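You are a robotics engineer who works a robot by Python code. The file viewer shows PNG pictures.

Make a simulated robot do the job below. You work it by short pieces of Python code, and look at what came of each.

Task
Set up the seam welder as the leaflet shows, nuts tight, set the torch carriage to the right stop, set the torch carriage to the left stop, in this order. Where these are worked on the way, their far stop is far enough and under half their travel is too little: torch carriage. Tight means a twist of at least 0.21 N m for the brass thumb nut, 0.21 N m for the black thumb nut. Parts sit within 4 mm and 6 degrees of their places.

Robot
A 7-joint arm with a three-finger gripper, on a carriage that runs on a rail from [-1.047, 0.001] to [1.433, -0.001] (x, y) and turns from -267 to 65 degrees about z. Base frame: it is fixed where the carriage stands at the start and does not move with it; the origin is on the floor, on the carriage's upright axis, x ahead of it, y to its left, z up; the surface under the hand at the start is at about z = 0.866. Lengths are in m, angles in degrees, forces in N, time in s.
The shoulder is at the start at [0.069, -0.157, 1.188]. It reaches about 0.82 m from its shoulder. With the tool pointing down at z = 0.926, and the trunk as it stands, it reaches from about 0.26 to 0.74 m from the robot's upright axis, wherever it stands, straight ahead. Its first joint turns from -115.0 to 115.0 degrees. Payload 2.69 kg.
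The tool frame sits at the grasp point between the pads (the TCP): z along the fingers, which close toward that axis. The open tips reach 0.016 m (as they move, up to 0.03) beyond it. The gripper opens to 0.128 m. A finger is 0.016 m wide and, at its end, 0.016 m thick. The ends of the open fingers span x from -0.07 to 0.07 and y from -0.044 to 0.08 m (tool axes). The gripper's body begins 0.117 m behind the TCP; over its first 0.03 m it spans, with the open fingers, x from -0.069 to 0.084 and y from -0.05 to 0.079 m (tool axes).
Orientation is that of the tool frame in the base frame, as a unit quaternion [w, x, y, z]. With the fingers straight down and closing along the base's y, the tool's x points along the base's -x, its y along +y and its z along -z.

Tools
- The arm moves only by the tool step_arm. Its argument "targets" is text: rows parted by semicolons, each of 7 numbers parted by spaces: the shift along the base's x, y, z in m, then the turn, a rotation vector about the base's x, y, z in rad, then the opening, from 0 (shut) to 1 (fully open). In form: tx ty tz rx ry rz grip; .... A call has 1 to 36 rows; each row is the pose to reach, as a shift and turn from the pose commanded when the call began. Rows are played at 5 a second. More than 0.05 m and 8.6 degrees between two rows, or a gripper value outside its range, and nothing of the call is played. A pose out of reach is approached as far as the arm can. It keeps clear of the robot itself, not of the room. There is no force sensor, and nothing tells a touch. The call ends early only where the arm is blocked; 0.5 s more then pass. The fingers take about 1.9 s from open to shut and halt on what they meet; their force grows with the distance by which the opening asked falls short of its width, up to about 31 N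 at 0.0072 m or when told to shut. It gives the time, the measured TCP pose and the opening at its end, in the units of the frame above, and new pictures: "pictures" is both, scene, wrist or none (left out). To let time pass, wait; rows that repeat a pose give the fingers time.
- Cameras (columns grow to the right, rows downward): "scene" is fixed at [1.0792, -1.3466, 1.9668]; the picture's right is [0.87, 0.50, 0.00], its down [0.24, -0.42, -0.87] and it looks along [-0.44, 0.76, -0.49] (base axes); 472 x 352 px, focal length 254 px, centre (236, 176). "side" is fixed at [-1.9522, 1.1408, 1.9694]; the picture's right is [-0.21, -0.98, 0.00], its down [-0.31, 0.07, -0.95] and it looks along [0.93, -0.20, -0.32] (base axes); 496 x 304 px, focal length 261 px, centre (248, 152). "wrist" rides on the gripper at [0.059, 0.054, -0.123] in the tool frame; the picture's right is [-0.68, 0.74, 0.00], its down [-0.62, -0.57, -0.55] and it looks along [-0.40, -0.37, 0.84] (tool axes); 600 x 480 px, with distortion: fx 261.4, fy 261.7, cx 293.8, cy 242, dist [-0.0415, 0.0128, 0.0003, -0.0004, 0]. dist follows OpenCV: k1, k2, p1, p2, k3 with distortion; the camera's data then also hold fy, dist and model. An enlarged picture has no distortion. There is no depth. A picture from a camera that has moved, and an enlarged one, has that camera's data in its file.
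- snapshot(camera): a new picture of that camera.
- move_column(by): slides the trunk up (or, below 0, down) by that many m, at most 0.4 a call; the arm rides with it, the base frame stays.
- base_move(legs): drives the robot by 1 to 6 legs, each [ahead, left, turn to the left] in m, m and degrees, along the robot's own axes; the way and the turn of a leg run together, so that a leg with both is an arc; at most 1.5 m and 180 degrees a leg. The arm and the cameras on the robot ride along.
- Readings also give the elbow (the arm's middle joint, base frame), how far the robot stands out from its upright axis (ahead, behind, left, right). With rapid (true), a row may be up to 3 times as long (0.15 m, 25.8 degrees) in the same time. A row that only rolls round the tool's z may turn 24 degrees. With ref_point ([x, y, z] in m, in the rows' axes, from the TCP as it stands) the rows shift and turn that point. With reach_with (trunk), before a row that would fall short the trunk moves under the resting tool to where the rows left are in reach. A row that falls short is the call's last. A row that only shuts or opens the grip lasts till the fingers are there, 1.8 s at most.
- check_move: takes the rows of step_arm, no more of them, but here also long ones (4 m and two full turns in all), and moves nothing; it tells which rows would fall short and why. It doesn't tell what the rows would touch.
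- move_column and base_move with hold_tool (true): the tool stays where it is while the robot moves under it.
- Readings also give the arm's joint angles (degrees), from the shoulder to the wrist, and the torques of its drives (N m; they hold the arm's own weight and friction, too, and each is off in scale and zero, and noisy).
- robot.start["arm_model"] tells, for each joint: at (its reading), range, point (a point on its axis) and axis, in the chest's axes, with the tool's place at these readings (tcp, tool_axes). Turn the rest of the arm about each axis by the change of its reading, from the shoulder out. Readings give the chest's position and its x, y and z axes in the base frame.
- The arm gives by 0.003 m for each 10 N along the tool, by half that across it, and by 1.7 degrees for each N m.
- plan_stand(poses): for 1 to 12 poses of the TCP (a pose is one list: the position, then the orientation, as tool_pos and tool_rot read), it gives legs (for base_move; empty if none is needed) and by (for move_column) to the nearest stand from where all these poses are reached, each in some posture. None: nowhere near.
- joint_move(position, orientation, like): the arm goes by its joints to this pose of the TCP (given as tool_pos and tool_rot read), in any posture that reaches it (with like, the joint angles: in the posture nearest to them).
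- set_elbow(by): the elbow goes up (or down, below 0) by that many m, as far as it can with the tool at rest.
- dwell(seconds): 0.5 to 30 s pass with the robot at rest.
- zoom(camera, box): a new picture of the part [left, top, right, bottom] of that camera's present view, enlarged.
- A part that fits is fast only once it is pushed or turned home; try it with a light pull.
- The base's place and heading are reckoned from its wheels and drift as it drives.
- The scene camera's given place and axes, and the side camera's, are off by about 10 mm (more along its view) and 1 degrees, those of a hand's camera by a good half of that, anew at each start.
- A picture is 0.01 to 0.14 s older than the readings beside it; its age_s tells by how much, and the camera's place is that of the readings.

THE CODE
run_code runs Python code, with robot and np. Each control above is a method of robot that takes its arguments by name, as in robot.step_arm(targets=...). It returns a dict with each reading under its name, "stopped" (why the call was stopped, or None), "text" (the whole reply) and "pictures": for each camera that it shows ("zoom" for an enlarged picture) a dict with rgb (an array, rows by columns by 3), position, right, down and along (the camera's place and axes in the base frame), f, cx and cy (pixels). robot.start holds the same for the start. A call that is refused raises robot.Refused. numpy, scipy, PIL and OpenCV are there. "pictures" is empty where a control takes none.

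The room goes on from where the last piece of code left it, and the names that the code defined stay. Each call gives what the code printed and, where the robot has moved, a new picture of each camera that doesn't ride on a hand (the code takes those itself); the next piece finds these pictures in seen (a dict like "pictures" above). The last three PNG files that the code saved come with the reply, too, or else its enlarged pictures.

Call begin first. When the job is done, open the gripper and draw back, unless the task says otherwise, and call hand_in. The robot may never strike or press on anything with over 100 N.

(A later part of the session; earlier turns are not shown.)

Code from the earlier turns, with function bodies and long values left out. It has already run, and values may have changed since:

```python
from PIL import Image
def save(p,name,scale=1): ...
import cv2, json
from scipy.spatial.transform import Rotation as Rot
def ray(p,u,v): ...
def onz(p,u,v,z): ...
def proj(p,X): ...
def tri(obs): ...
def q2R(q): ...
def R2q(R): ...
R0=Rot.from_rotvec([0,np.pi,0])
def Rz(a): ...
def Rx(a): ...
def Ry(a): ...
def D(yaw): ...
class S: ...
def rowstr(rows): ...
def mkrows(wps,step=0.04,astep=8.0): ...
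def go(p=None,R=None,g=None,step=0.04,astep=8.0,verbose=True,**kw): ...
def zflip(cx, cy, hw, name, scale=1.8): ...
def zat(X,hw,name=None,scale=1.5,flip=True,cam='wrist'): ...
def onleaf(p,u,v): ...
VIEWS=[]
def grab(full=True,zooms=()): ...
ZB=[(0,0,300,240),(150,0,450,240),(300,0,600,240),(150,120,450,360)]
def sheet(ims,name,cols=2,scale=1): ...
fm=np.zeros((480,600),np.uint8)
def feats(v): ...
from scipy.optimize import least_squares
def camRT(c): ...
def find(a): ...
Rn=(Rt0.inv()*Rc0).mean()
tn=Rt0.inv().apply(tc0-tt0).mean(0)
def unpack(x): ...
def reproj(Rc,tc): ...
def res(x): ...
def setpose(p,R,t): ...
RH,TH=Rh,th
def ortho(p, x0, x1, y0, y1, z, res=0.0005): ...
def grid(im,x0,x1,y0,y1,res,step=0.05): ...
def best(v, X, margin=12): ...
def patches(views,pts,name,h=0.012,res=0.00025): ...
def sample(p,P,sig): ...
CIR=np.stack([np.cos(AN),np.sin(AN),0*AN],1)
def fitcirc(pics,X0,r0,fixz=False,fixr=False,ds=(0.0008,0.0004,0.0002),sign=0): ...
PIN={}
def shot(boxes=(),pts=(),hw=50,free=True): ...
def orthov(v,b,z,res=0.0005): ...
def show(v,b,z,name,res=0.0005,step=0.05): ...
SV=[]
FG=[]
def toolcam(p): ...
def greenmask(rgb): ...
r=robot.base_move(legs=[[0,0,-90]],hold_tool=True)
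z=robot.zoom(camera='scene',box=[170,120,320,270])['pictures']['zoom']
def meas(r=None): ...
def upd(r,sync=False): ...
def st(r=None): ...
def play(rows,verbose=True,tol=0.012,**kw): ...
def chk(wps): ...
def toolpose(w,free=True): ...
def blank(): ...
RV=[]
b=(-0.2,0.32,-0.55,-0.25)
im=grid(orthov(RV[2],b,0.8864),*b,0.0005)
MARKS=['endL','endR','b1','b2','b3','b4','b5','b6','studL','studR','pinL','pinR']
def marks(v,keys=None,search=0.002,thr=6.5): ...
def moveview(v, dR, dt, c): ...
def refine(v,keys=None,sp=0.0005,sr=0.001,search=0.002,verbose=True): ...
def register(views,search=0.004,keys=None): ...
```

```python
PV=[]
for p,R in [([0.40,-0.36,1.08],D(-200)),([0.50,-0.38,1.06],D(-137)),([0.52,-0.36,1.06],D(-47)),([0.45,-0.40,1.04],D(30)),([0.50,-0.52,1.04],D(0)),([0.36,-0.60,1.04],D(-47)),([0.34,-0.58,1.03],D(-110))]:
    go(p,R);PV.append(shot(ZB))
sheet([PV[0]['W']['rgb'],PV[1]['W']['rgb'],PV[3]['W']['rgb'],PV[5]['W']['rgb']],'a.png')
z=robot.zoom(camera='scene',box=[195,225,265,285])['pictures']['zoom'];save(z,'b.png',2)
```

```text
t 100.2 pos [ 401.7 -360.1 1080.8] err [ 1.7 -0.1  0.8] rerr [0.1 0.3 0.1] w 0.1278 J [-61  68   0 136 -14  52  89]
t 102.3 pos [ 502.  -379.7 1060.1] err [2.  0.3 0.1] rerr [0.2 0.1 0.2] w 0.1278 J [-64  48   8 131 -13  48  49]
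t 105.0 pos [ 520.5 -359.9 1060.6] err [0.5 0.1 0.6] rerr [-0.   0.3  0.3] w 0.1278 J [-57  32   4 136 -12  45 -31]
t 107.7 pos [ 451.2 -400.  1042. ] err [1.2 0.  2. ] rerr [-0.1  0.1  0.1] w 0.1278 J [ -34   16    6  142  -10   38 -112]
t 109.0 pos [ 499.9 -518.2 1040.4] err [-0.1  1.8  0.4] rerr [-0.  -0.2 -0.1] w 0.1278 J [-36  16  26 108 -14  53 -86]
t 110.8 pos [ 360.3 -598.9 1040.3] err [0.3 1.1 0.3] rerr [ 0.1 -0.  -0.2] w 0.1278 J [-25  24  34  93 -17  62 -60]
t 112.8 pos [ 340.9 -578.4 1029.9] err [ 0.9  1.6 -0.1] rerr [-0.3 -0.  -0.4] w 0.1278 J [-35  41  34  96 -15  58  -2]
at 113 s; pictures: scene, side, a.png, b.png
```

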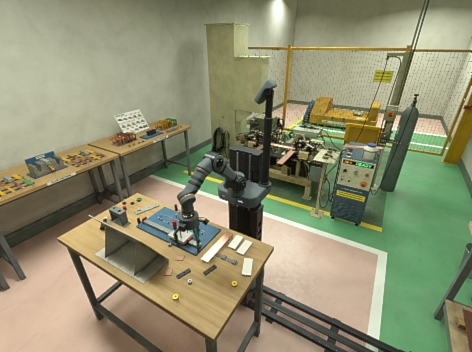

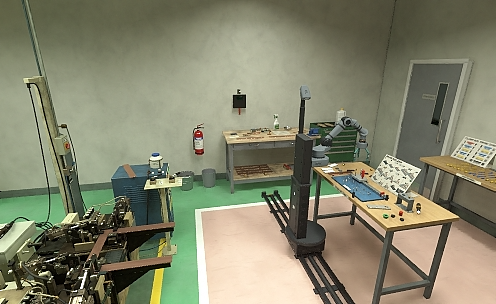

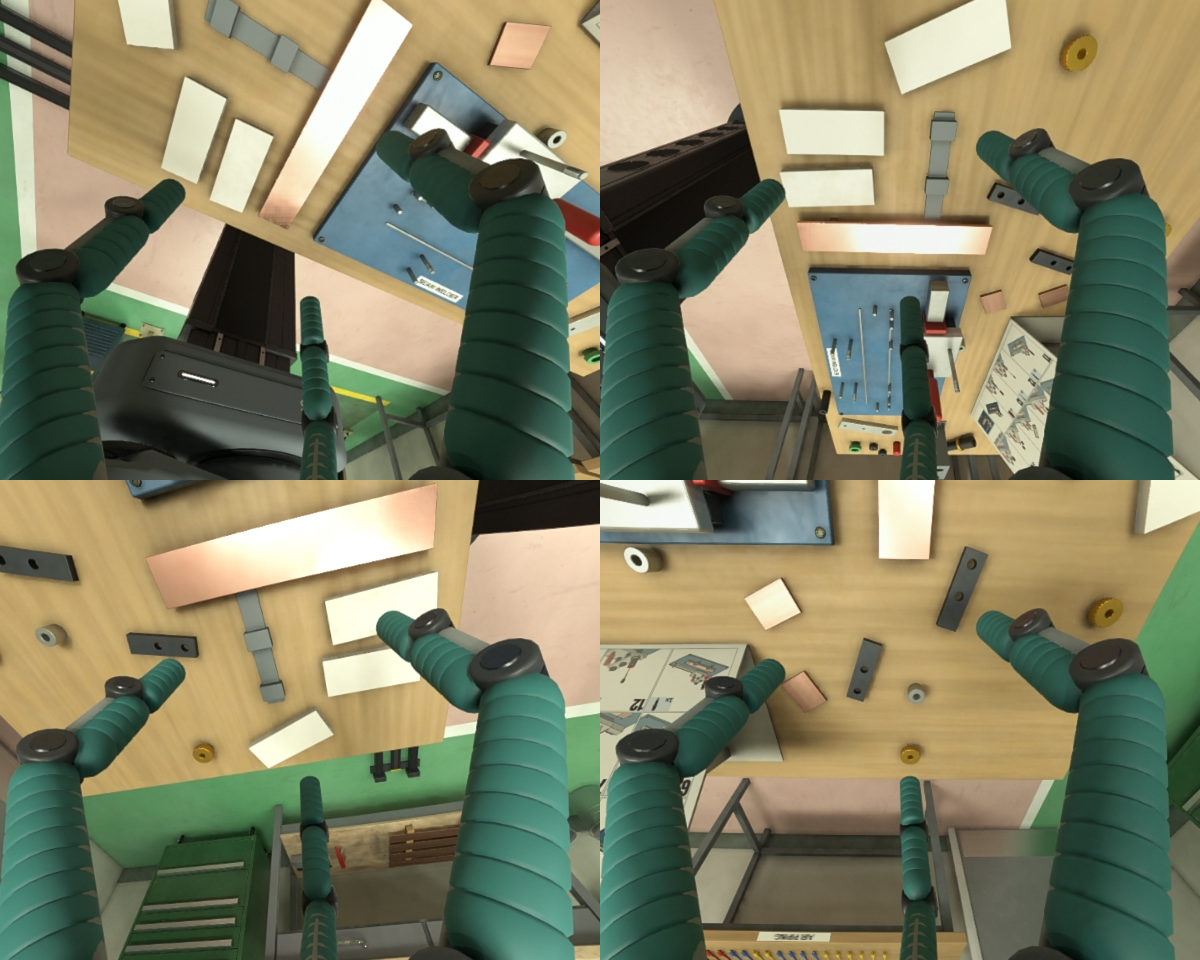

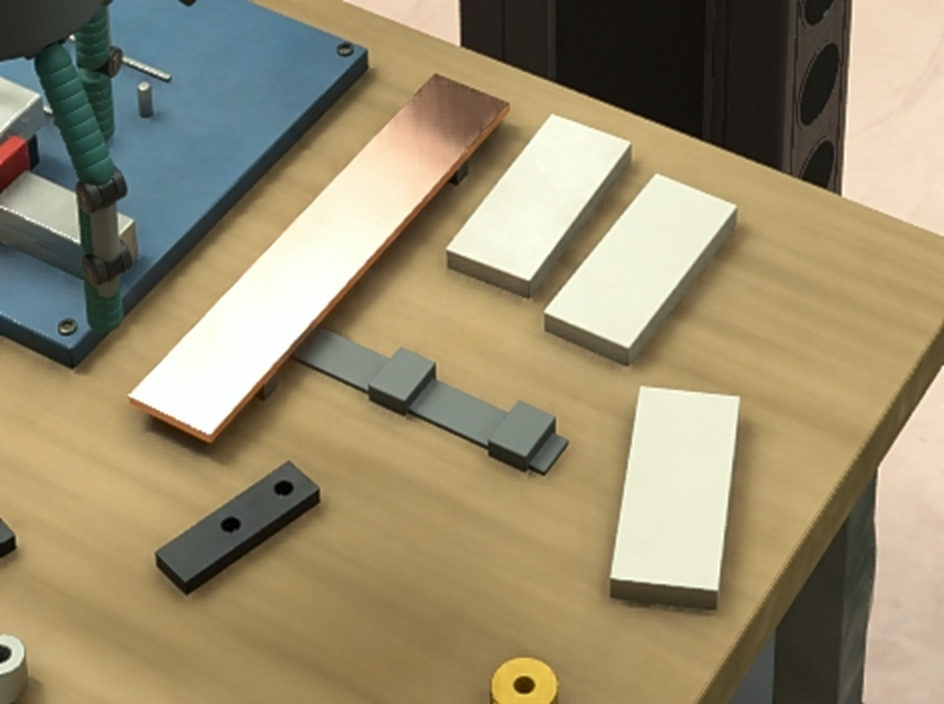

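```python
def box_model(x,cam,n=14,bottom=True):
    # x: cx,cy,ztop (mm), yaw, L, W, H, roll, pitch ; returns points, tangents (m)
    R=Rz(x[3])*Ry(x[8])*Rx(x[7]);c=np.array(x[:3]);L,W_,H=x[4:7]
    t=np.linspace(-0.45,0.45,n);P=[];T=[];V=[]
    cl=R.inv().apply(cam*1000-c)
    for z in (0,-H):
        for s in (1,-1):
            P.append(np.stack([t*L,0*t+s*W_/2,0*t+z],1));T.append(np.tile([1.,0,0],(n,1)));V.append(np.full(n,z==0 or (bottom and s*cl[1]>W_/2+8)))
            P.append(np.stack([0*t+s*L/2,t*W_,0*t+z],1));T.append(np.tile([0,1.,0],(n,1)));V.append(np.full(n,z==0 or (bottom and s*cl[0]>L/2+8)))
    return (R.apply(np.concatenate(P))+c)/1000,R.apply(np.concatenate(T)),np.concatenate(V)
def cyl_model(x,cam,n=36):
    # x: cx,cy,ztop, r, H, rhole, tiltx, tilty
    R=Ry(x[7])*Rx(x[6]);c=np.array(x[:3]);r_,H,rh=x[3:6]
    a=np.linspace(0,2*np.pi,n,endpoint=False);C=np.stack([np.cos(a),np.sin(a),0*a],1);T=np.stack([-np.sin(a),np.cos(a),0*a],1)
    cl=R.inv().apply(cam*1000-c);d=np.hypot(*cl[:2]);a0=np.arctan2(cl[1],cl[0]);da=np.arccos(min(1,r_/d))
    P=[C*r_,C*rh,C*r_-[0,0,H]];TT=[T,T,T];V=[np.ones(n,bool),np.full(n,rh>0),(C@cl>r_+10)]
    for s in (1,-1):
        zz=np.linspace(0.15,0.85,8)*H;P.append(np.stack([0*zz+r_*np.cos(a0+s*da),0*zz+r_*np.sin(a0+s*da),-zz],1));TT.append(np.tile([0,0,1.],(8,1)));V.append(np.full(8,d>r_+15))
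    return (R.apply(np.concatenate(P))+c)/1000,R.apply(np.concatenate(TT)),np.concatenate(V)
def fingermask(p):
    if 'fmk' not in p:
        m=greenmask(cv2.GaussianBlur(p['rgb'],(0,0),1.0)).astype(np.uint8);m=cv2.morphologyEx(m,cv2.MORPH_OPEN,np.ones((5,5)));p['fmk']=cv2.dilate(m,np.ones((9,9)))
    return p['fmk']
def assign(v,P,V,usefm=True):
    left=V.copy();out=[]
    u=proj(v['W'],P);left&=(u[:,0]>2)&(u[:,0]<598)&(u[:,1]>2)&(u[:,1]<478)&((P-v['W']['position'])@v['W']['along']>0.02)
    m=v.get('fm',fm)
    if m is not None:
        q=np.clip(u.astype(int),0,[599,479]);left&=m[q[:,1],q[:,0]]==0
    for p in sorted(v['Z'],key=lambda p:-p['f'])+[v['W']]:
        u=proj(p,P);H_,W_=p['rgb'].shape[:2];ins=left&(u[:,0]>8)&(u[:,0]<W_-8)&(u[:,1]>8)&(u[:,1]<H_-8);left&=~ins
        if usefm:
            q=np.clip(u.astype(int),0,[W_-1,H_-1]);ins&=fingermask(p)[q[:,1],q[:,0]]==0
        if ins.any(): out.append((p,np.where(ins)[0]))
    return out
def fit(views,model,x0,free,search=(3,2,1.2,0.7),verbose=True,usefm=True,gmin=4,prior=None):
    x=np.array(x0,float);free=list(free)
    for sr in search:
        obs=[]
        for v in views:
            cam=v['W']['position'];P,T,V=model(x,cam)
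            for p,idx in assign(v,P,V,usefm):
                u=proj(p,P[idx]);t=proj(p,P[idx]+T[idx]*1e-4)-u;t/=np.linalg.norm(t,axis=1)[:,None]+1e-12;nr=np.stack([-t[:,1],t[:,0]],1)
                ppm=p['f']/((P[idx]-cam)@p['along']).mean()/1000;k=max(1.5,sr*ppm);ss=np.arange(-k-1,k+1.01,0.25)
                if ('g',0.8) not in p: p[('g',0.8)]=cv2.GaussianBlur(p['rgb'].astype(np.float32),(0,0),0.8)
                I=0
                for o in (-1.5,0,1.5):
                    Q=u[:,None]+ss[None,:,None]*nr[:,None]+o*t[:,None]-0.5
                    I=I+cv2.remap(p[('g',0.8)],Q[:,:,0].astype(np.float32),Q[:,:,1].astype(np.float32),cv2.INTER_CUBIC,borderMode=cv2.BORDER_REPLICATE)/3
                G=np.linalg.norm(I[:,4:]-I[:,:-4],axis=2);s2=ss[2:-2]
                pk=np.zeros_like(G);pk[:,1:-1]=G[:,1:-1]*((G[:,1:-1]>=G[:,2:])&(G[:,1:-1]>=G[:,:-2]))
                j=np.argmax(np.sqrt(pk)*np.exp(-0.5*(s2/k)**2),1);g_=pk[np.arange(len(j)),j];ok=g_>gmin
                if ok.any(): obs.append((cam,p,idx[ok],(u+s2[j][:,None]*nr)[ok],nr[ok],ppm,np.clip(g_[ok]/25,0.2,1)))
        if not obs: print('no edges');return x
        def rs(y):
            xx=x.copy();xx[free]=y;c={};o=[]
            for cam,p,idx,q,nr,ppm,wt in obs:
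                if id(cam) not in c: c[id(cam)]=model(xx,cam)[0]
                o.append(((proj(p,c[id(cam)][idx])-q)*nr).sum(1)/ppm*wt)
            if prior:
                o.append(np.array([(xx[i]-m_)/s_*0.3 for i,(m_,s_) in prior.items()]))
            return np.concatenate(o)
        s=least_squares(rs,x[free],loss='cauchy',f_scale=max(0.15,sr/4),diff_step=None,max_nfev=15);x[free]=s.x
    if verbose: print(np.round(x,2),'n',len(s.fun),'med %.2f'%np.median(np.abs(s.fun)))
    return x
def overlay(v,items,X=None,hw=None,scale=2):
    p=(best(dict(v,fm=None),X,margin=30) if X is not None else None) or v['W']
    im=cv2.resize(p['rgb'],None,fx=scale,fy=scale,interpolation=cv2.INTER_CUBIC)
    for model,x in items:
        P,T,V=model(x,v['W']['position'])
        for q in proj(p,P[V])*scale: cv2.circle(im,(int(q[0]),int(q[1])),1,(255,0,0),-1)
    if hw:
        u,vv=(proj(p,X)[0]*scale).astype(int);im=np.pad(im,((hw,hw),(hw,hw),(0,0)));u=np.clip(u,0,im.shape[1]-2*hw);vv=np.clip(vv,0,im.shape[0]-2*hw);im=im[vv:vv+2*hw,u:u+2*hw]
    return im
OB={}
G=dict(t1=[448,-296,864,92,119,50,10,0,0],t2=[518,-309,864,90,119,50,10,0,0],t3=[604,-434,864,113,119,50,10,0,0],strip=[372,-386,868,90,278,50,4,0,0],
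 tab1=[229,-571,858,22,48,38,4,0,0],tab2=[247,-679,858,120,48,38,4,0,0],cl1=[436,-553,862,76,79,23,8,0,0],cl2=[326,-648,862,71,79,23,8,0,0])
for k,g in G.items():
    print(k,end=' ');x_=fit(PV+SV[:3],box_model,g,range(6),search=(5,3,2),verbose=False);OB[k]=fit(PV+SV[:3],box_model,x_,range(7),search=(1.5,1,0.7))
sheet([overlay(PV[i],[(box_model,OB[k])],OB[k][:3]/1000,170) for k,i in [('t1',3),('t2',0),('t3',1),('strip',3),('tab1',5),('tab2',5),('cl1',5),('cl2',5)]],'a.png',cols=4)
```

```text
t1 [ 447.56 -296.05  863.23   92.92  119.27   49.87   -0.14    0.      0.  ] n 469 med 0.15
t2 [ 517.75 -309.7   863.46   90.07  119.31   49.69    0.2     0.      0.  ] n 526 med 0.14
t3 [ 606.1  -434.15  863.53  112.51  119.12   49.93   10.9     0.      0.  ] n 457 med 0.27
strip [ 372.64 -386.1   867.4    89.99  280.04   49.51    0.05    0.      0.  ] n 476 med 0.21
tab1 [ 227.44 -573.14  854.93   24.69   49.28   37.51    0.05    0.      0.  ] n 555 med 0.21
tab2 [ 243.83 -684.08  853.61  119.47   52.05   39.07    5.64    0.      0.  ] n 589 med 0.27
cl1 [ 435.31 -554.44  861.35   74.21   81.16   24.27    7.65    0.      0.  ] n 633 med 0.36
cl2 [ 326.39 -649.39  861.63   71.22   80.41   23.78    9.37    0.      0.  ] n 611 med 0.22
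at 113 s; pictures: a.png
```

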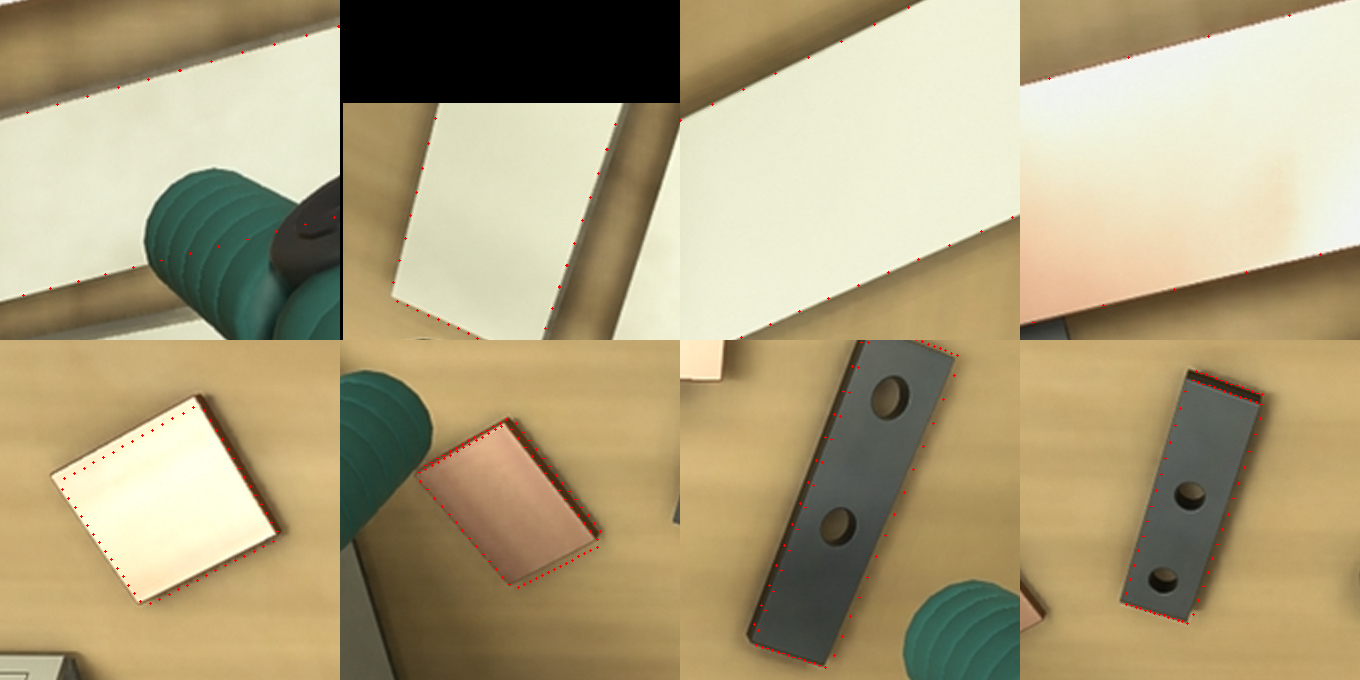

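```python
G['tab1']=[229,-570,858,24.7,49.5,38,4,0,0];G['tab2']=[246,-679,858,119.5,49.5,38,4,0,0];G['cl1']=[436,-553,862,74.2,80,22,8,0,0];G['cl2']=[326,-648,862,71.2,80,22,8,0,0]
for k in ['tab1','tab2','cl1','cl2']:
    print(k)
    for i,v in enumerate(PV+SV[:3]):
        if best(v,np.array(G[k][:3])/1000) is None: continue
        print('  ',i,end=' ');fit([v],box_model,G[k],[0,1,3],search=(3,2,1,0.7))
b=(0.19,0.49,-0.72,-0.50)
sheet([grid(orthov(PV[i],b,0.858,0.0005),*b,0.0005) for i in (4,5,6,2)],'a.png')
```

```text
tab1
   0 [ 229.81 -572.2   858.     24.74   49.5    38.      4.      0.      0.  ] n 84 med 0.26
   1 [ 230.68 -569.5   858.     23.53   49.5    38.      4.      0.      0.  ] n 84 med 0.16
   5 [ 227.78 -571.18  858.     24.47   49.5    38.      4.      0.      0.  ] n 70 med 0.20
   6 [ 228.39 -570.98  858.     24.3    49.5    38.      4.      0.      0.  ] n 81 med 0.33
   7 [ 228.74 -571.94  858.     24.49   49.5    38.      4.      0.      0.  ] n 84 med 0.24
   8 [ 229.84 -571.41  858.     24.5    49.5    38.      4.      0.      0.  ] n 84 med 0.23
   9 [ 229.68 -571.21  858.     23.66   49.5    38.      4.      0.      0.  ] n 62 med 0.25
tab2
   5 [ 244.77 -680.83  858.    119.71   49.5    38.      4.      0.      0.  ] n 82 med 0.31
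   6 [ 245.84 -681.19  858.    119.61   49.5    38.      4.      0.      0.  ] n 80 med 0.12
   7 [ 245.12 -681.98  858.    119.71   49.5    38.      4.      0.      0.  ] n 70 med 0.35
   8 [ 246.6  -681.28  858.    119.91   49.5    38.      4.      0.      0.  ] n 84 med 0.38
   9 [ 246.21 -680.33  858.    119.42   49.5    38.      4.      0.      0.  ] n 83 med 0.29
cl1
   2 [ 434.52 -553.25  862.     74.25   80.     22.      8.      0.      0.  ] n 62 med 0.17
   3 [ 433.96 -554.73  862.     74.22   80.     22.      8.      0.      0.  ] n 70 med 0.17
   4 [ 434.3  -555.04  862.     74.05   80.     22.      8.      0.      0.  ] n 70 med 0.15
   5 [ 432.97 -553.73  862.     74.09   80.     22.      8.      0.      0.  ] n 56 med 0.14
   6 [ 434.19 -553.52  862.     74.07   80.     22.      8.      0.      0.  ] n 56 med 0.10
   7 [ 434.63 -554.38  862.     74.07   80.     22.      8.      0.      0.  ] n 64 med 0.25
   8 [ 435.2  -554.31  862.     74.29   80.     22.      8.      0.      0.  ] n 69 med 0.34
   9 [ 433.98 -554.28  862.     74.09   80.     22.      8.      0.      0.  ] n 70 med 0.15
cl2
   2 [ 325.97 -647.47  862.     71.16   80.     22.      8.      0.      0.  ] n 82 med 0.23
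   3 [ 324.85 -649.01  862.     71.98   80.     22.      8.      0.      0.  ] n 49 med 0.44
   4 [ 326.16 -649.97  862.     71.01   80.     22.      8.      0.      0.  ] n 71 med 0.53
   5 [ 324.3  -648.4   862.     71.27   80.     22.      8.      0.      0.  ] n 56 med 0.13
   6 [ 325.93 -648.79  862.     70.97   80.     22.      8.      0.      0.  ] n 79 med 0.30
   7 [ 325.46 -649.36  862.     71.29   80.     22.      8.      0.      0.  ] n 71 med 0.24
   8 [ 326.66 -648.76  862.     71.18   80.     22.      8.      0.      0.  ] n 61 med 0.19
   9 [ 326.29 -648.67  862.     71.21   80.     22.      8.      0.      0.  ] n 69 med 0.42
at 113 s; pictures: a.png
```

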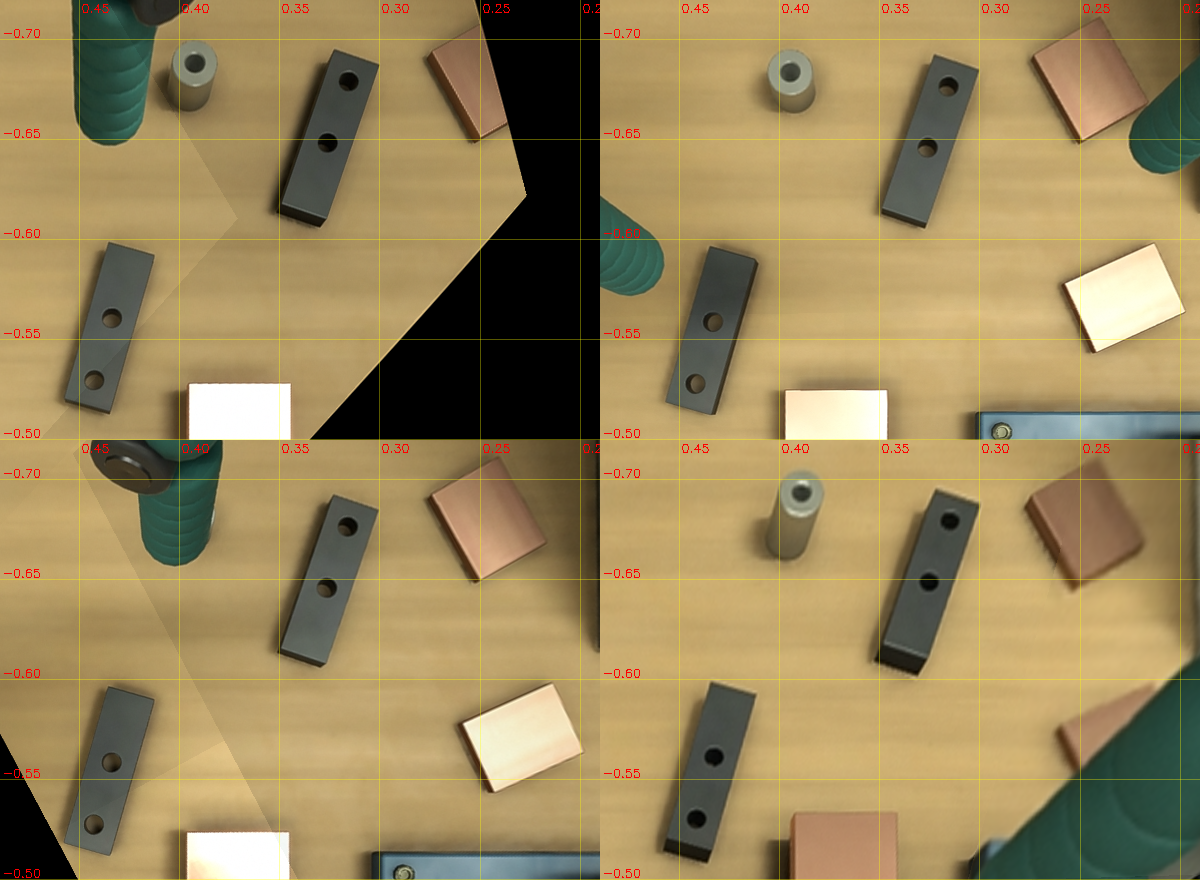

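```python
KN={1:[((85,219),(465,143)),((15,317),(529,216))],2:[((128,224),(421,164)),((62.7,320),(469,244))],4:[((176,236),(379,193)),((125,329),(415,277))],6:[((215,251),(348,221)),((181,349),(373,311))]}
for i,ks in KN.items():
    Zc=FG[i][3];o=[]
    for L_,R_ in ks:
        def rs(x):
            r_,z,h=x/1000;a=np.radians(-30)
            PL=np.array([r_*np.cos(a)-h*np.sin(a),r_*np.sin(a)+h*np.cos(a),z]);PR=np.array([h,r_,z])
            return np.r_[proj(Zc,PL)[0]-L_,proj(Zc,PR)[0]-R_]
        s=least_squares(rs,[40,0,10.]);o.append((np.round(s.x,1),round(float(np.abs(s.fun).max()),1)))
    print(FG[i][1],FG[i][1]*500+8,o)
AV=VIEWS+RV
for v in VIEWS: v.setdefault('fm',fm)
print('front rail');OB['railF']=fit(AV,box_model,[43.3,-326,870.5,0,354,3,3,0,0],[1,2,5],search=(2,1,0.7))
print('back rail');OB['railB']=fit(AV,box_model,[43.3,-383,870.5,0,354,3,3,0,0],[1,2,5],search=(2,1,0.7))
print('label');fit(AV,box_model,[43.3,-260,867.5,0,110,22,0,0,0],[0,1,2,4,5],search=(4,2,1,0.7))
print('plate');OB['plate']=fit(AV+PV,box_model,[43.3,-378,867.5,0,510,270,14,0,0],[0,1,2,4,5],search=(6,4,2,1,0.7))
print('carriage');OB['car']=fit(AV,box_model,[142,-458,922,0,124,90,14,0,0],[0,1,2,4,5],search=(8,5,3,2,1,0.7))
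sheet([overlay(v,[(box_model,OB[k]) for k in ['railF','railB','plate','car']],np.array([0.14,-0.42,0.9]),scale=1.2) for v in (VIEWS[8],VIEWS[11])],'a.png')
```

```text
0.0897 52.85 [(array([ 61.4, -13.9,   8. ]), 0.0), (array([ 61.2, -51.1,   5.4]), 4.5)]
0.07 43.0 [(array([ 50.5, -14.3,  10.7]), 1.2), (array([ 50.7, -54.6,  10.3]), 2.3)]
0.045 30.5 [(array([ 38.1, -13.8,  11. ]), 2.0), (array([ 39.3, -52.7,   9.8]), 1.2)]
0.0219 18.95 [(array([ 27.2, -14.3,  10.2]), 2.6), (array([ 27.9, -51.5,   7.4]), 3.2)]
front rail
[  43.3  -326.95  873.17    0.    354.      2.37    3.      0.      0.  ] n 925 med 0.27
back rail
[  43.3  -382.2   870.69    0.    354.      2.61    3.      0.      0.  ] n 815 med 0.18
label
[  43.23 -261.59  867.44    0.    110.15   20.24    0.      0.      0.  ] n 1248 med 0.01
plate
code26:30: RuntimeWarning: invalid value encountered in cast
  q=np.clip(u.astype(int),0,[599,479]);left&=m[q[:,1],q[:,0]]==0
code26:34: RuntimeWarning: invalid value encountered in cast
  q=np.clip(u.astype(int),0,[W_-1,H_-1]);ins&=fingermask(p)[q[:,1],q[:,0]]==0
[  43.27 -379.47  865.84    0.    519.28  269.61   14.      0.      0.  ] n 719 med 0.16
carriage
[ 143.71 -459.39  914.28    0.    127.7    89.82   14.      0.      0.  ] n 1086 med 0.20
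at 113 s; pictures: a.png
```

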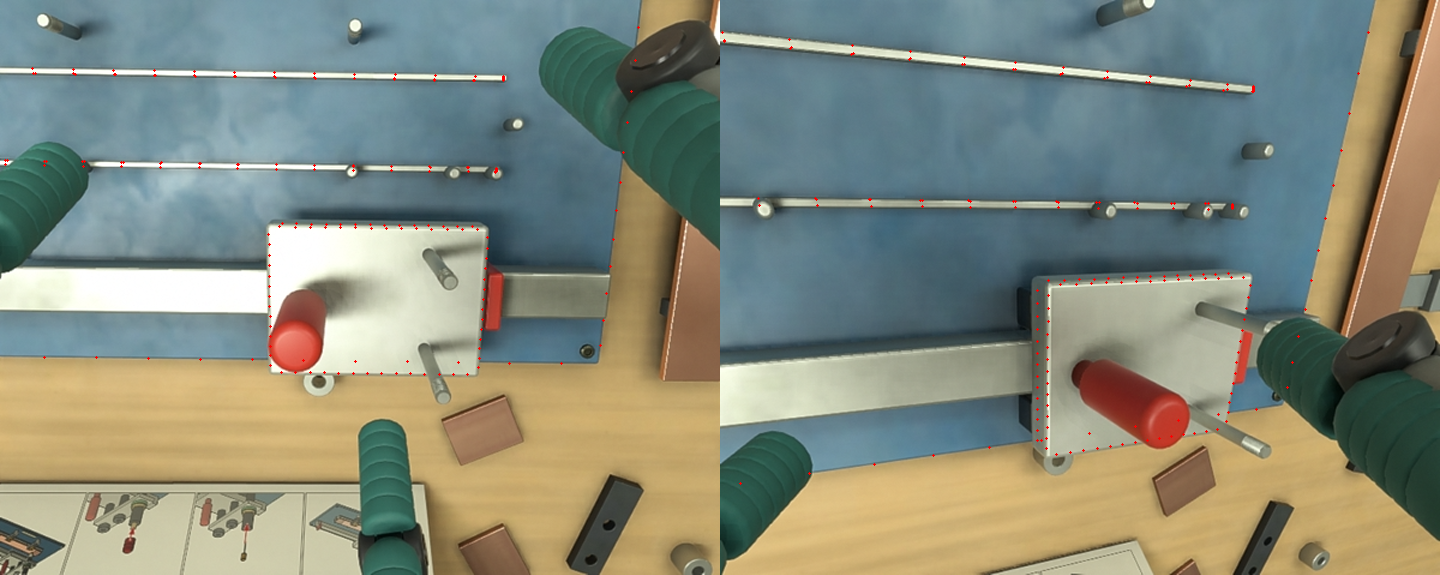

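```python
import warnings;warnings.filterwarnings('ignore')
def gw(w_mm): return float(np.clip(w_mm/128.3,0,1))
def mm(*a): return np.array(a,float).ravel()/1000
def pose2():
    w=robot.snapshot(camera='wrist')['pictures']['wrist'];R,t=toolpose(w,False);return R,t
go(mm(520,-650,980),D(-60),g=gw(50))
go(mm(520,-650,892),verbose=False)
for z in [888,886,885,884,883,882,881,880.5,881.5]:
    r=go(mm(520,-650,z),verbose=False);R,t=pose2();print(z,np.round(t*1000,2),r['gripper_width'],r['joint torques'])
v=shot([(200,110,400,270)]);save(v['Z'][0],'a.png',1.5)
go(mm(520,-650,960))
```

```text
t 114.8 pos [ 520.7 -648.1  980.3] err [0.7 1.9 0.3] rerr [-0.2 -0.   0.2] w 0.0495 J [-32  14  56  65 -19  70 -32]
888 [ 521.13 -650.    887.9 ] 0.0495 [-0.13, 1.64, -18.27, -3.59, 0.19, -0.03, 0.13]
886 [ 521.38 -649.89  885.88] 0.0495 [0.06, 1.32, -18.04, -4.05, 0.15, -0.01, 0.15]
885 [ 521.01 -649.26  885.19] 0.0495 [-0.33, 1.52, -18.29, -3.91, 0.17, -0.06, 0.14]
884 [ 520.95 -649.8   884.48] 0.0495 [0.27, 1.31, -18.17, -4.11, 0.16, 0.03, 0.08]
883 [ 520.37 -650.16  882.45] 0.0495 [0.27, 1.38, -17.8, -4.04, 0.17, 0.0, 0.16]
882 [ 521.69 -649.11  882.43] 0.0495 [-0.22, 1.25, -18.27, -3.81, 0.1, 0.01, 0.13]
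881 [ 521.92 -648.89  880.31] 0.0495 [-0.07, 1.6, -18.0, -4.24, 0.13, -0.04, 0.14]
880.5 [ 521.93 -648.91  880.41] 0.0495 [-0.13, 1.34, -18.2, -4.25, 0.14, 0.06, 0.12]
881.5 [ 521.59 -649.23  882.67] 0.0495 [0.07, 1.3, -18.1, -4.06, 0.08, 0.16, 0.07]
t 121.3 pos [ 520.9 -648.5  961.1] err [0.9 1.5 1.1] rerr [-0.3 -0.1  0.1] w 0.0495 J [-31  13  58  66 -18  66 -30]
at 121 s; pictures: scene, side, a.png
```

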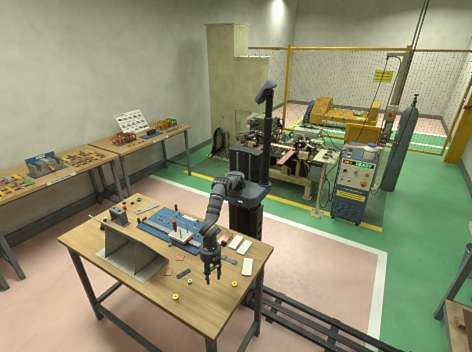

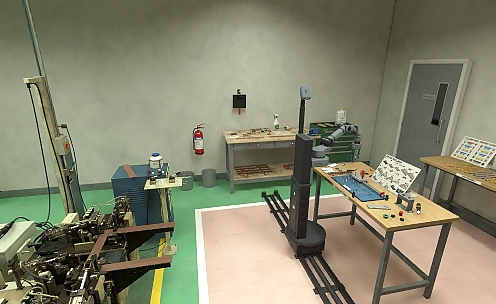

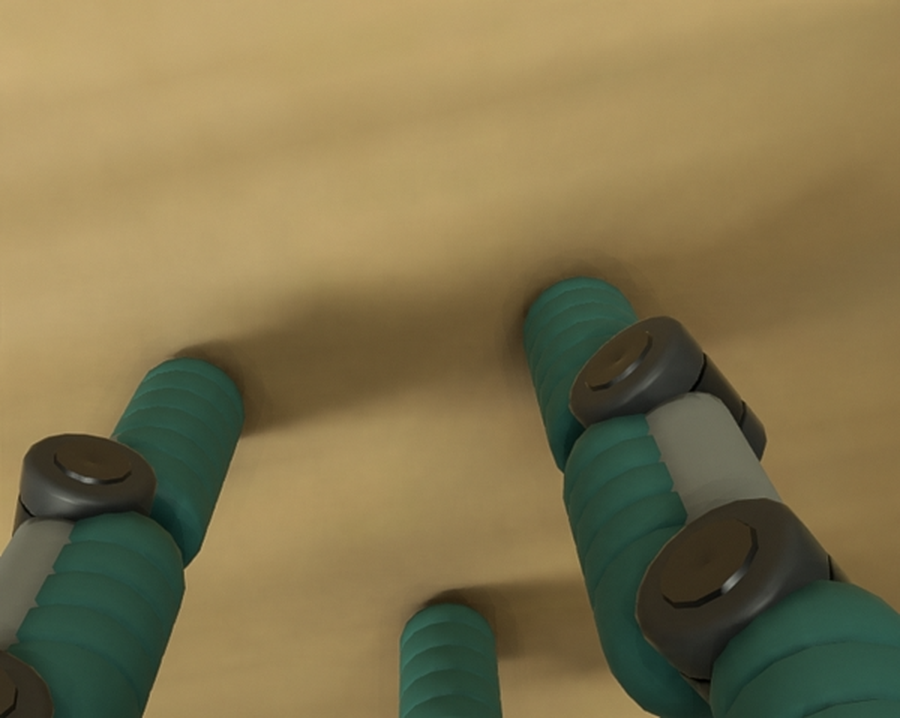

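```python
go(mm(520,-650,886),verbose=False)
for z in [882,881,880,879,878,877,876,875]:
    r=go(mm(520,-650,z),verbose=False);R,t=pose2();print(z,np.round(t*1000,2),r['gripper_width'],r['joint torques'])
    if r['joint torques'][2]>-15: break
v=shot([(200,110,400,270)]);save(v['Z'][0],'a.png',1.0)
go(mm(520,-650,960))
```

```text
882 [ 521.25 -649.2   883.44] 0.0495 [-0.45, 1.86, -18.35, -3.93, 0.21, -0.03, 0.15]
881 [ 521.58 -649.32  881.59] 0.0495 [-0.04, 1.49, -18.4, -4.18, 0.14, 0.06, 0.07]
880 [ 520.97 -649.33  881.23] 0.0495 [0.1, 1.44, -17.89, -4.34, 0.16, 0.01, 0.1]
879 [ 520.81 -648.17  880.77] 0.0495 [0.4, 1.22, -17.76, -4.06, 0.21, -0.07, 0.06]
878 [ 521.02 -648.1   880.76] 0.0495 [-0.16, 1.41, -17.7, -3.68, 0.33, -0.12, 0.06]
877 [ 520.82 -648.16  880.77] 0.0495 [0.19, 0.98, -15.73, -3.46, 0.17, 0.02, 0.07]
876 [ 520.83 -648.16  880.76] 0.0495 [0.34, 0.81, -14.83, -3.3, 0.06, -0.03, 0.13]
t 126.2 pos [ 521.6 -649.5  960.8] err [1.6 0.5 0.8] rerr [-0.1 -0.2  0.1] w 0.0495 J [-32  14  58  65 -18  67 -31]
at 126 s; pictures: scene, side, a.png
```

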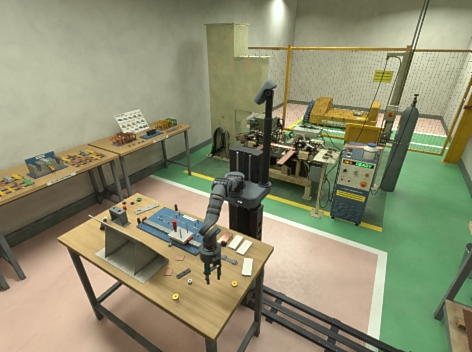

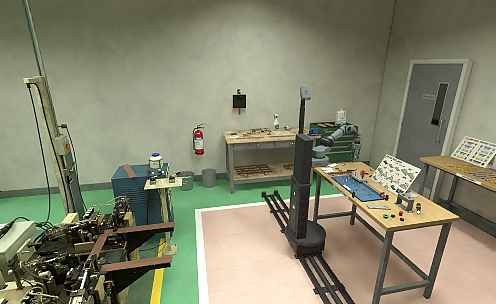

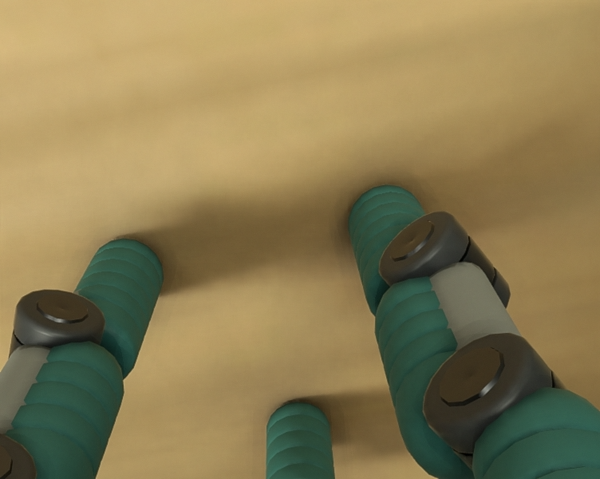

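```python
ZT=881.0
def zc(w): return ZT-((w-40)/88.)**2*14.5   # TCP z (mm) at which the tips touch the table
RFc=R0*RH; TFc=R0.apply(TH)      # camera in frame F (tool frame with z up)
def fview(v):
    o=dict(v);o['W']=setpose(v['W'],RFc,TFc);o['Z']=[setpose(z,RFc,TFc) for z in v['Z']];return o
def Rf(R=None): return (R or S.R)*R0.inv()
def fingers(v,w=None,scale=2,X=None,p=None):
    p=p or v['W'];w=w or v['g']*1000
    return
def wsave(v,items=(),name='a.png',k=0,scale=1.5):
    p=v['Z'][k] if v['Z'] else v['W']
    im=cv2.resize(p['rgb'],None,fx=scale,fy=scale,interpolation=cv2.INTER_CUBIC)
    for model,x in items:
        P,T,V=model(x,v['W']['position'])
        for q in proj(p,P[V])*scale:
            if np.all(np.abs(q)<5000): cv2.circle(im,(int(q[0]),int(q[1])),1,(255,0,0),-1)
    if name: Image.fromarray(im).save(name)
    return im
for k in ['t1','t2','t3']: OB[k][6]=10
psi=-67.5
tcp=OB['t3'][:3]-Rz(psi).apply([-8,11,0]);tcp[2]=zc(72)+4.5;print(tcp)
go(mm(tcp[0],tcp[1],960),D(psi),g=gw(84))
go(mm(tcp[0],tcp[1],905))
v=shot([(130,40,470,312)]);x_=fit([v],box_model,OB['t3'],[0,1,3],search=(3,2,1));wsave(v,[(box_model,x_)])
```

```text
[ 598.9983 -445.7508  883.5826]
t 128.5 pos [ 601.2 -445.6  960.4] err [2.2 0.2 0.4] rerr [-0.3  0.   0.1] w 0.0835 J [-56  24  36 115  -9  34   0]
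t 129.4 pos [ 600.8 -444.2  905.6] err [1.8 1.6 0.6] rerr [-0.1  0.1 -0.1] w 0.0835 J [-56  25  45 114  -6  24   2]
[ 605.48 -433.44  863.53  112.55  119.12   49.93   10.      0.      0.  ] n 65 med 0.13
at 129 s; pictures: scene, side, a.png
```

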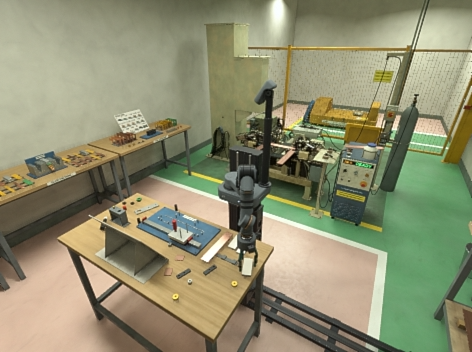

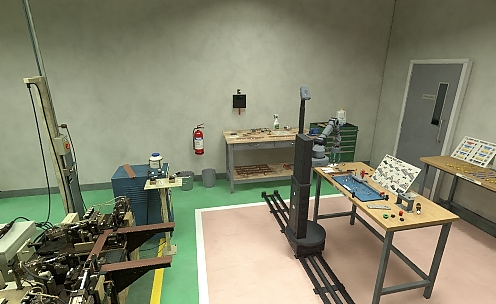

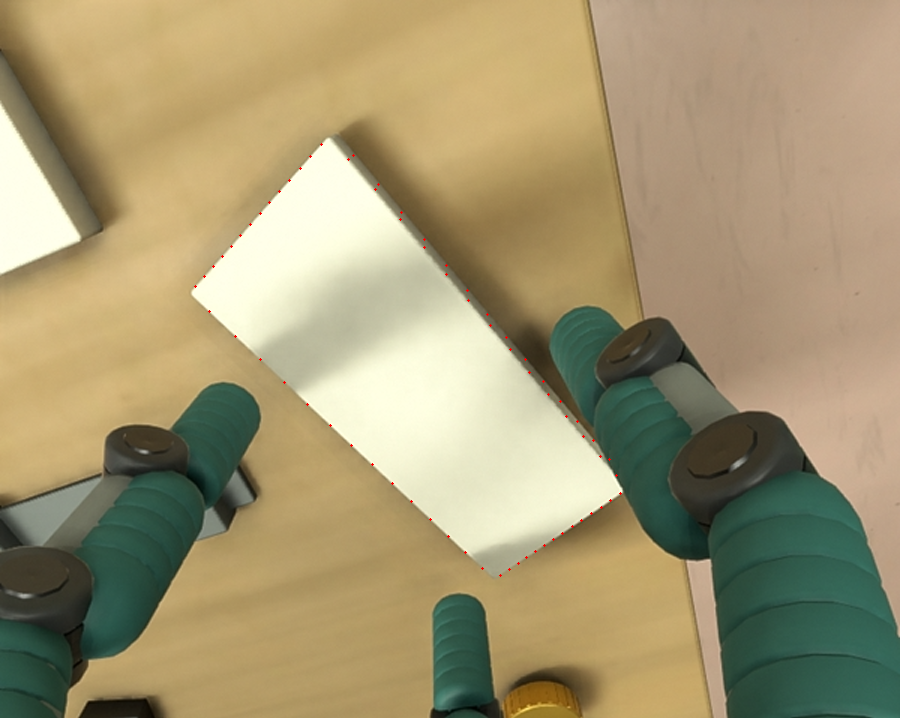

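```python
def relF(v,x):
    # world box params -> F frame
    R=(v['Rt']*R0.inv());c=R.inv().apply(x[:3]-v['tt']*1000);Ro=R.inv()*Rz(x[3])*Ry(x[8])*Rx(x[7]);e=Ro.as_euler('ZYX',degrees=True)
    return np.r_[c,e[0],x[4:7],e[2],e[1]]
def absF(v,x):
    R=(v['Rt']*R0.inv());c=R.apply(x[:3])+v['tt']*1000;Ro=R*Rz(x[3])*Ry(x[8])*Rx(x[7]);e=Ro.as_euler('ZYX',degrees=True)
    return np.r_[c,e[0],x[4:7],e[2],e[1]]
print(relF(v,x_))
go(mm(597.0,-446.2,883.3),step=0.01)
go(g=gw(62))
v=shot([(130,40,470,312)]);h0=fit([fview(v)],box_model,[-8,11,863.4-v['tt'][2]*1000,180,119.3,49.8,10,0,0],[0,1,3],search=(3,2,1,0.7))
go(S.p+[0,0,0.04],step=0.01)
v=shot([(130,40,470,312)]);h1=fit([fview(v)],box_model,h0,[0,1,2,3,7,8],search=(3,2,1,0.7));wsave(fview(v),[(box_model,h1)])
```

```text
[  -8.3408    9.1868  -41.8326 -179.8516  119.1217   49.9321   10.       -0.1201   -0.0127]
t 130.3 pos [ 597.6 -445.3  883.9] err [0.6 0.9 0.6] rerr [-0.2  0.1 -0.1] w 0.0835 J [-60  30  50 113  -6  21   2]
t 131.3 pos [ 597.6 -445.   884.1] err [0.6 1.2 0.8] rerr [-0.2  0.1 -0.1] w 0.0718 J [-60  30  50 113  -6  21   2]
[ -7.68  11.4  -20.59 180.19 119.3   49.8   10.     0.     0.  ] n 47 med 0.09
t 132.6 pos [ 598.2 -446.1  923.2] err [ 1.2  0.1 -0.1] rerr [-0.2  0.1 -0.1] w 0.0718 J [-59  29  43 114  -7  27   0]
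[ -7.5   11.64 -18.82 179.94 119.3   49.8   10.    -3.02  -0.77] n 47 med 0.07
at 133 s; pictures: scene, side, a.png
```

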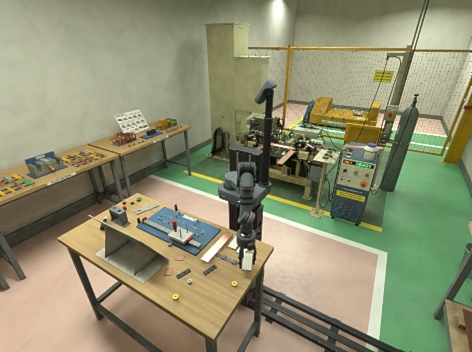

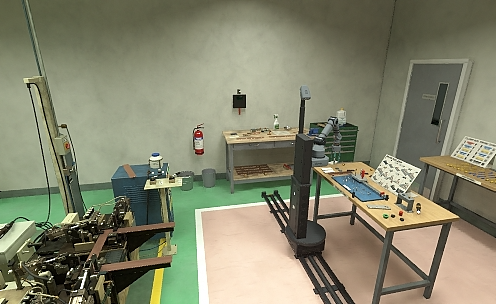

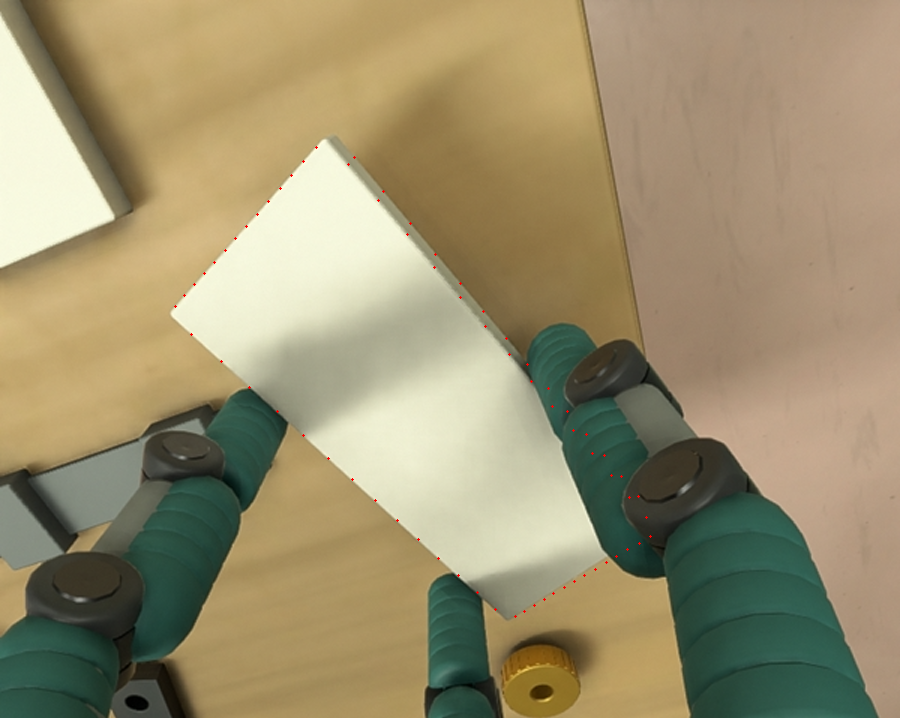

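```python
h1=fit([fview(v)],box_model,h0,[0,1,3],search=(2,1,0.7))
HB=(130,40,470,312)
XC,YC=43.25,-354.4
go(mm(560,-420,990),verbose=False)
go(mm(380,-343,990),D(-180))
go(mm(156,-343,990),verbose=False)
go(mm(156,-343,925))
v=shot([HB,(0,0,300,240),(300,0,600,240)]);refine(v)
h1=fit([fview(v)],box_model,h1,[0,1,3],search=(2,1,0.7));print(absF(v,h1),v['tt']*1000)
wsave(v,[(box_model,absF(v,h1)),(box_model,[163.5,YC,876.7,0,119.3,49.8,10,0,0])],scale=2)
```

```text
[ -7.64  11.37 -20.59 180.21 119.3   49.8   10.     0.     0.  ] n 48 med 0.06
t 137.2 pos [ 382.5 -342.8  990.2] err [2.5 0.2 0.2] rerr [ 0.2  0.3 -0. ] w 0.0718 J [-73  87  17 140  -8  27  69]
t 139.8 pos [ 158.7 -341.5  925.6] err [2.7 1.5 0.6] rerr [ 0.1 -0.1  0.2] w 0.0718 J [-51 106  38 122  -6  24  29]
 refine n 3 dt [-0.21 -0.35 -0.24] dr [-0.01 -0.    0.01] rms 0.025
[ -7.65  11.33 -20.59 180.19 119.3   49.8   10.     0.     0.  ] n 47 med 0.07
[ 166.0092 -352.3524  904.6499    0.3171  119.3      49.8      10.        0.138    -0.1291] [ 158.2891 -341.0901  925.2526]
at 140 s; pictures: scene, side, a.png
```

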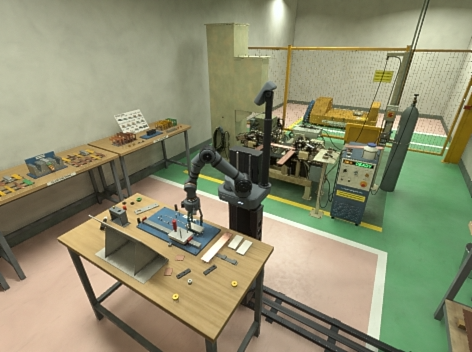

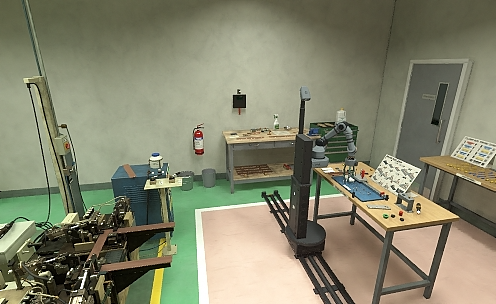

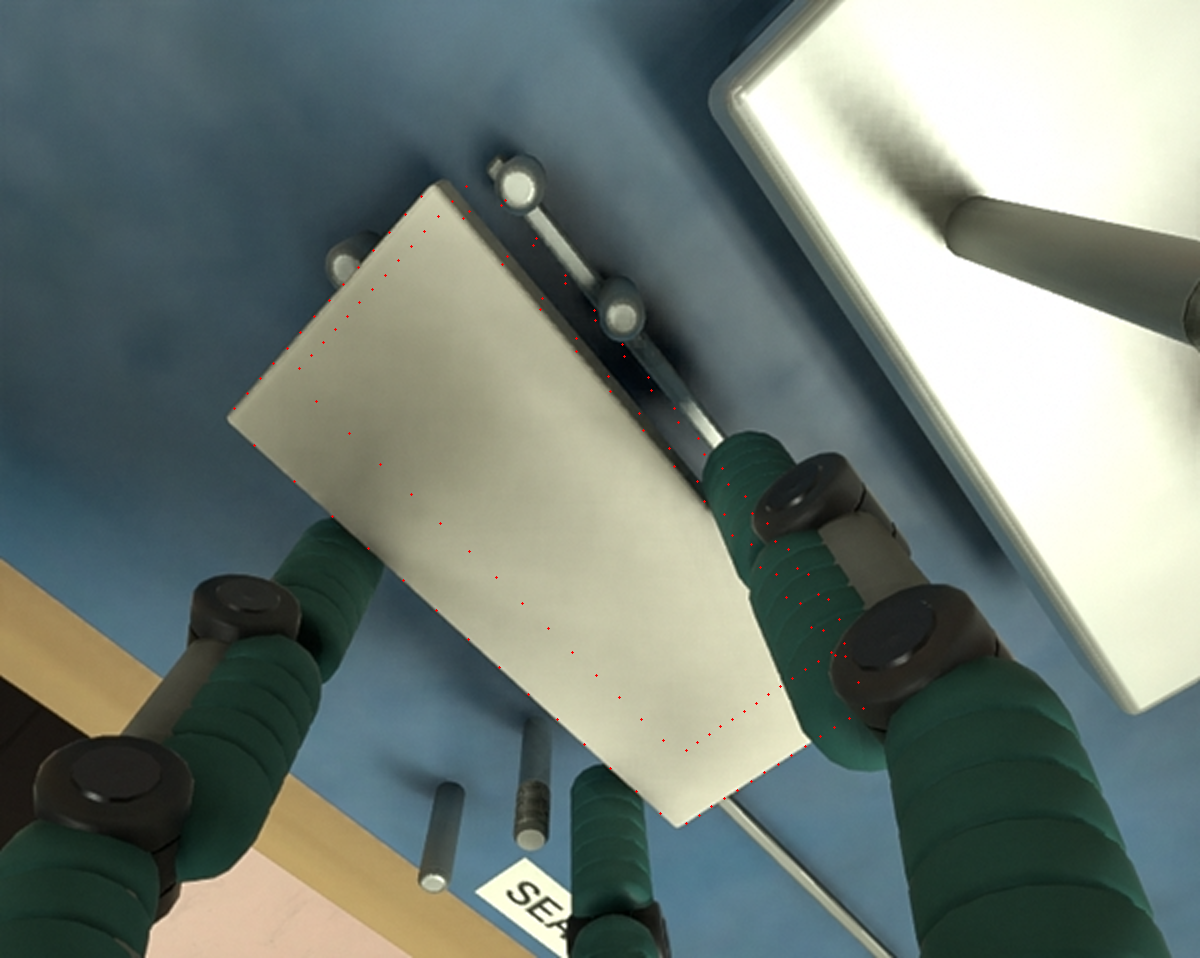

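```python
def servo_box(h,tx,ty,tyaw,z=None,boxes=(HB,(0,0,300,240),(300,0,600,240)),keys=None,refit=True,gain=1.0,n=1,tol=0.3):
    # measure, then move by the error (and to height z of the TCP)
    for it in range(n):
        v=shot(boxes);refine(v,keys,verbose=False)
        if refit: h[:]=fit([fview(v)],box_model,h,[0,1,3],search=(1.5,1,0.7),verbose=False)
        a=absF(v,h);dy=(tyaw-a[3]+90)%180-90
        print('obj',np.round(a[[0,1,2,3,7,8]],2),'d',np.round([tx-a[0],ty-a[1],dy],2),'tcp z %.1f'%(v['tt'][2]*1000),'h',np.round(h[[0,1,3]],2))
        c=a[:3]/1000;p=Rz(dy).apply(v['tt']-c)+np.r_[tx/1000,ty/1000,c[2]];d=p-v['tt'];d[2]=0
        ok=np.linalg.norm(d)*1000<tol and abs(dy)<0.25
        if not ok: go(S.p+gain*d,Rz(dy*gain)*S.R,verbose=False)
        else: break
    if z is not None: go(np.r_[S.p[:2],z/1000],step=0.005,verbose=False)
    return v
v=servo_box(h1,163.2,YC,0,z=919,n=3)
v=servo_box(h1,163.2,YC,0,z=None,n=3)
z=shot(pts=[PIN['b1'][:3]],hw=40);refine(z,verbose=False)
print(fit([z]+RV,cyl_model,[217.05,-384.05,883,4,12,0,0,0],[3],search=(1.5,1,0.5)))
wsave(z,[(box_model,absF(z,h1))],scale=1.5)
```

```text
obj [ 166.01 -352.32  904.64    0.3     0.14   -0.13] d [-2.81 -2.08 -0.3 ] tcp z 925.2 h [ -7.65  11.31 180.17]
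obj [ 162.23 -354.36  905.62   -0.18    0.15   -0.14] d [ 0.97 -0.04  0.18] tcp z 926.2 h [ -7.66  11.32 180.17]
obj [ 162.94 -355.07  904.88   -0.2     0.14   -0.12] d [0.26 0.67 0.2 ] tcp z 925.5 h [ -7.65  11.32 180.15]
obj [ 163.67 -354.67  899.11    0.35    0.22    0.03] d [-0.47  0.27 -0.35] tcp z 919.7 h [ -7.66  11.31 180.18]
obj [ 163.05 -354.23  899.65   -0.08    0.27   -0.01] d [ 0.15 -0.17  0.08] tcp z 920.3 h [ -7.66  11.35 180.2 ]
[ 217.05 -384.05  883.      4.06   12.      0.      0.      0.  ] n 295 med 0.16
[ 217.05   -384.05    883.        4.0635   12.        0.        0.        0.    ]
at 143 s; pictures: scene, side, a.png
```

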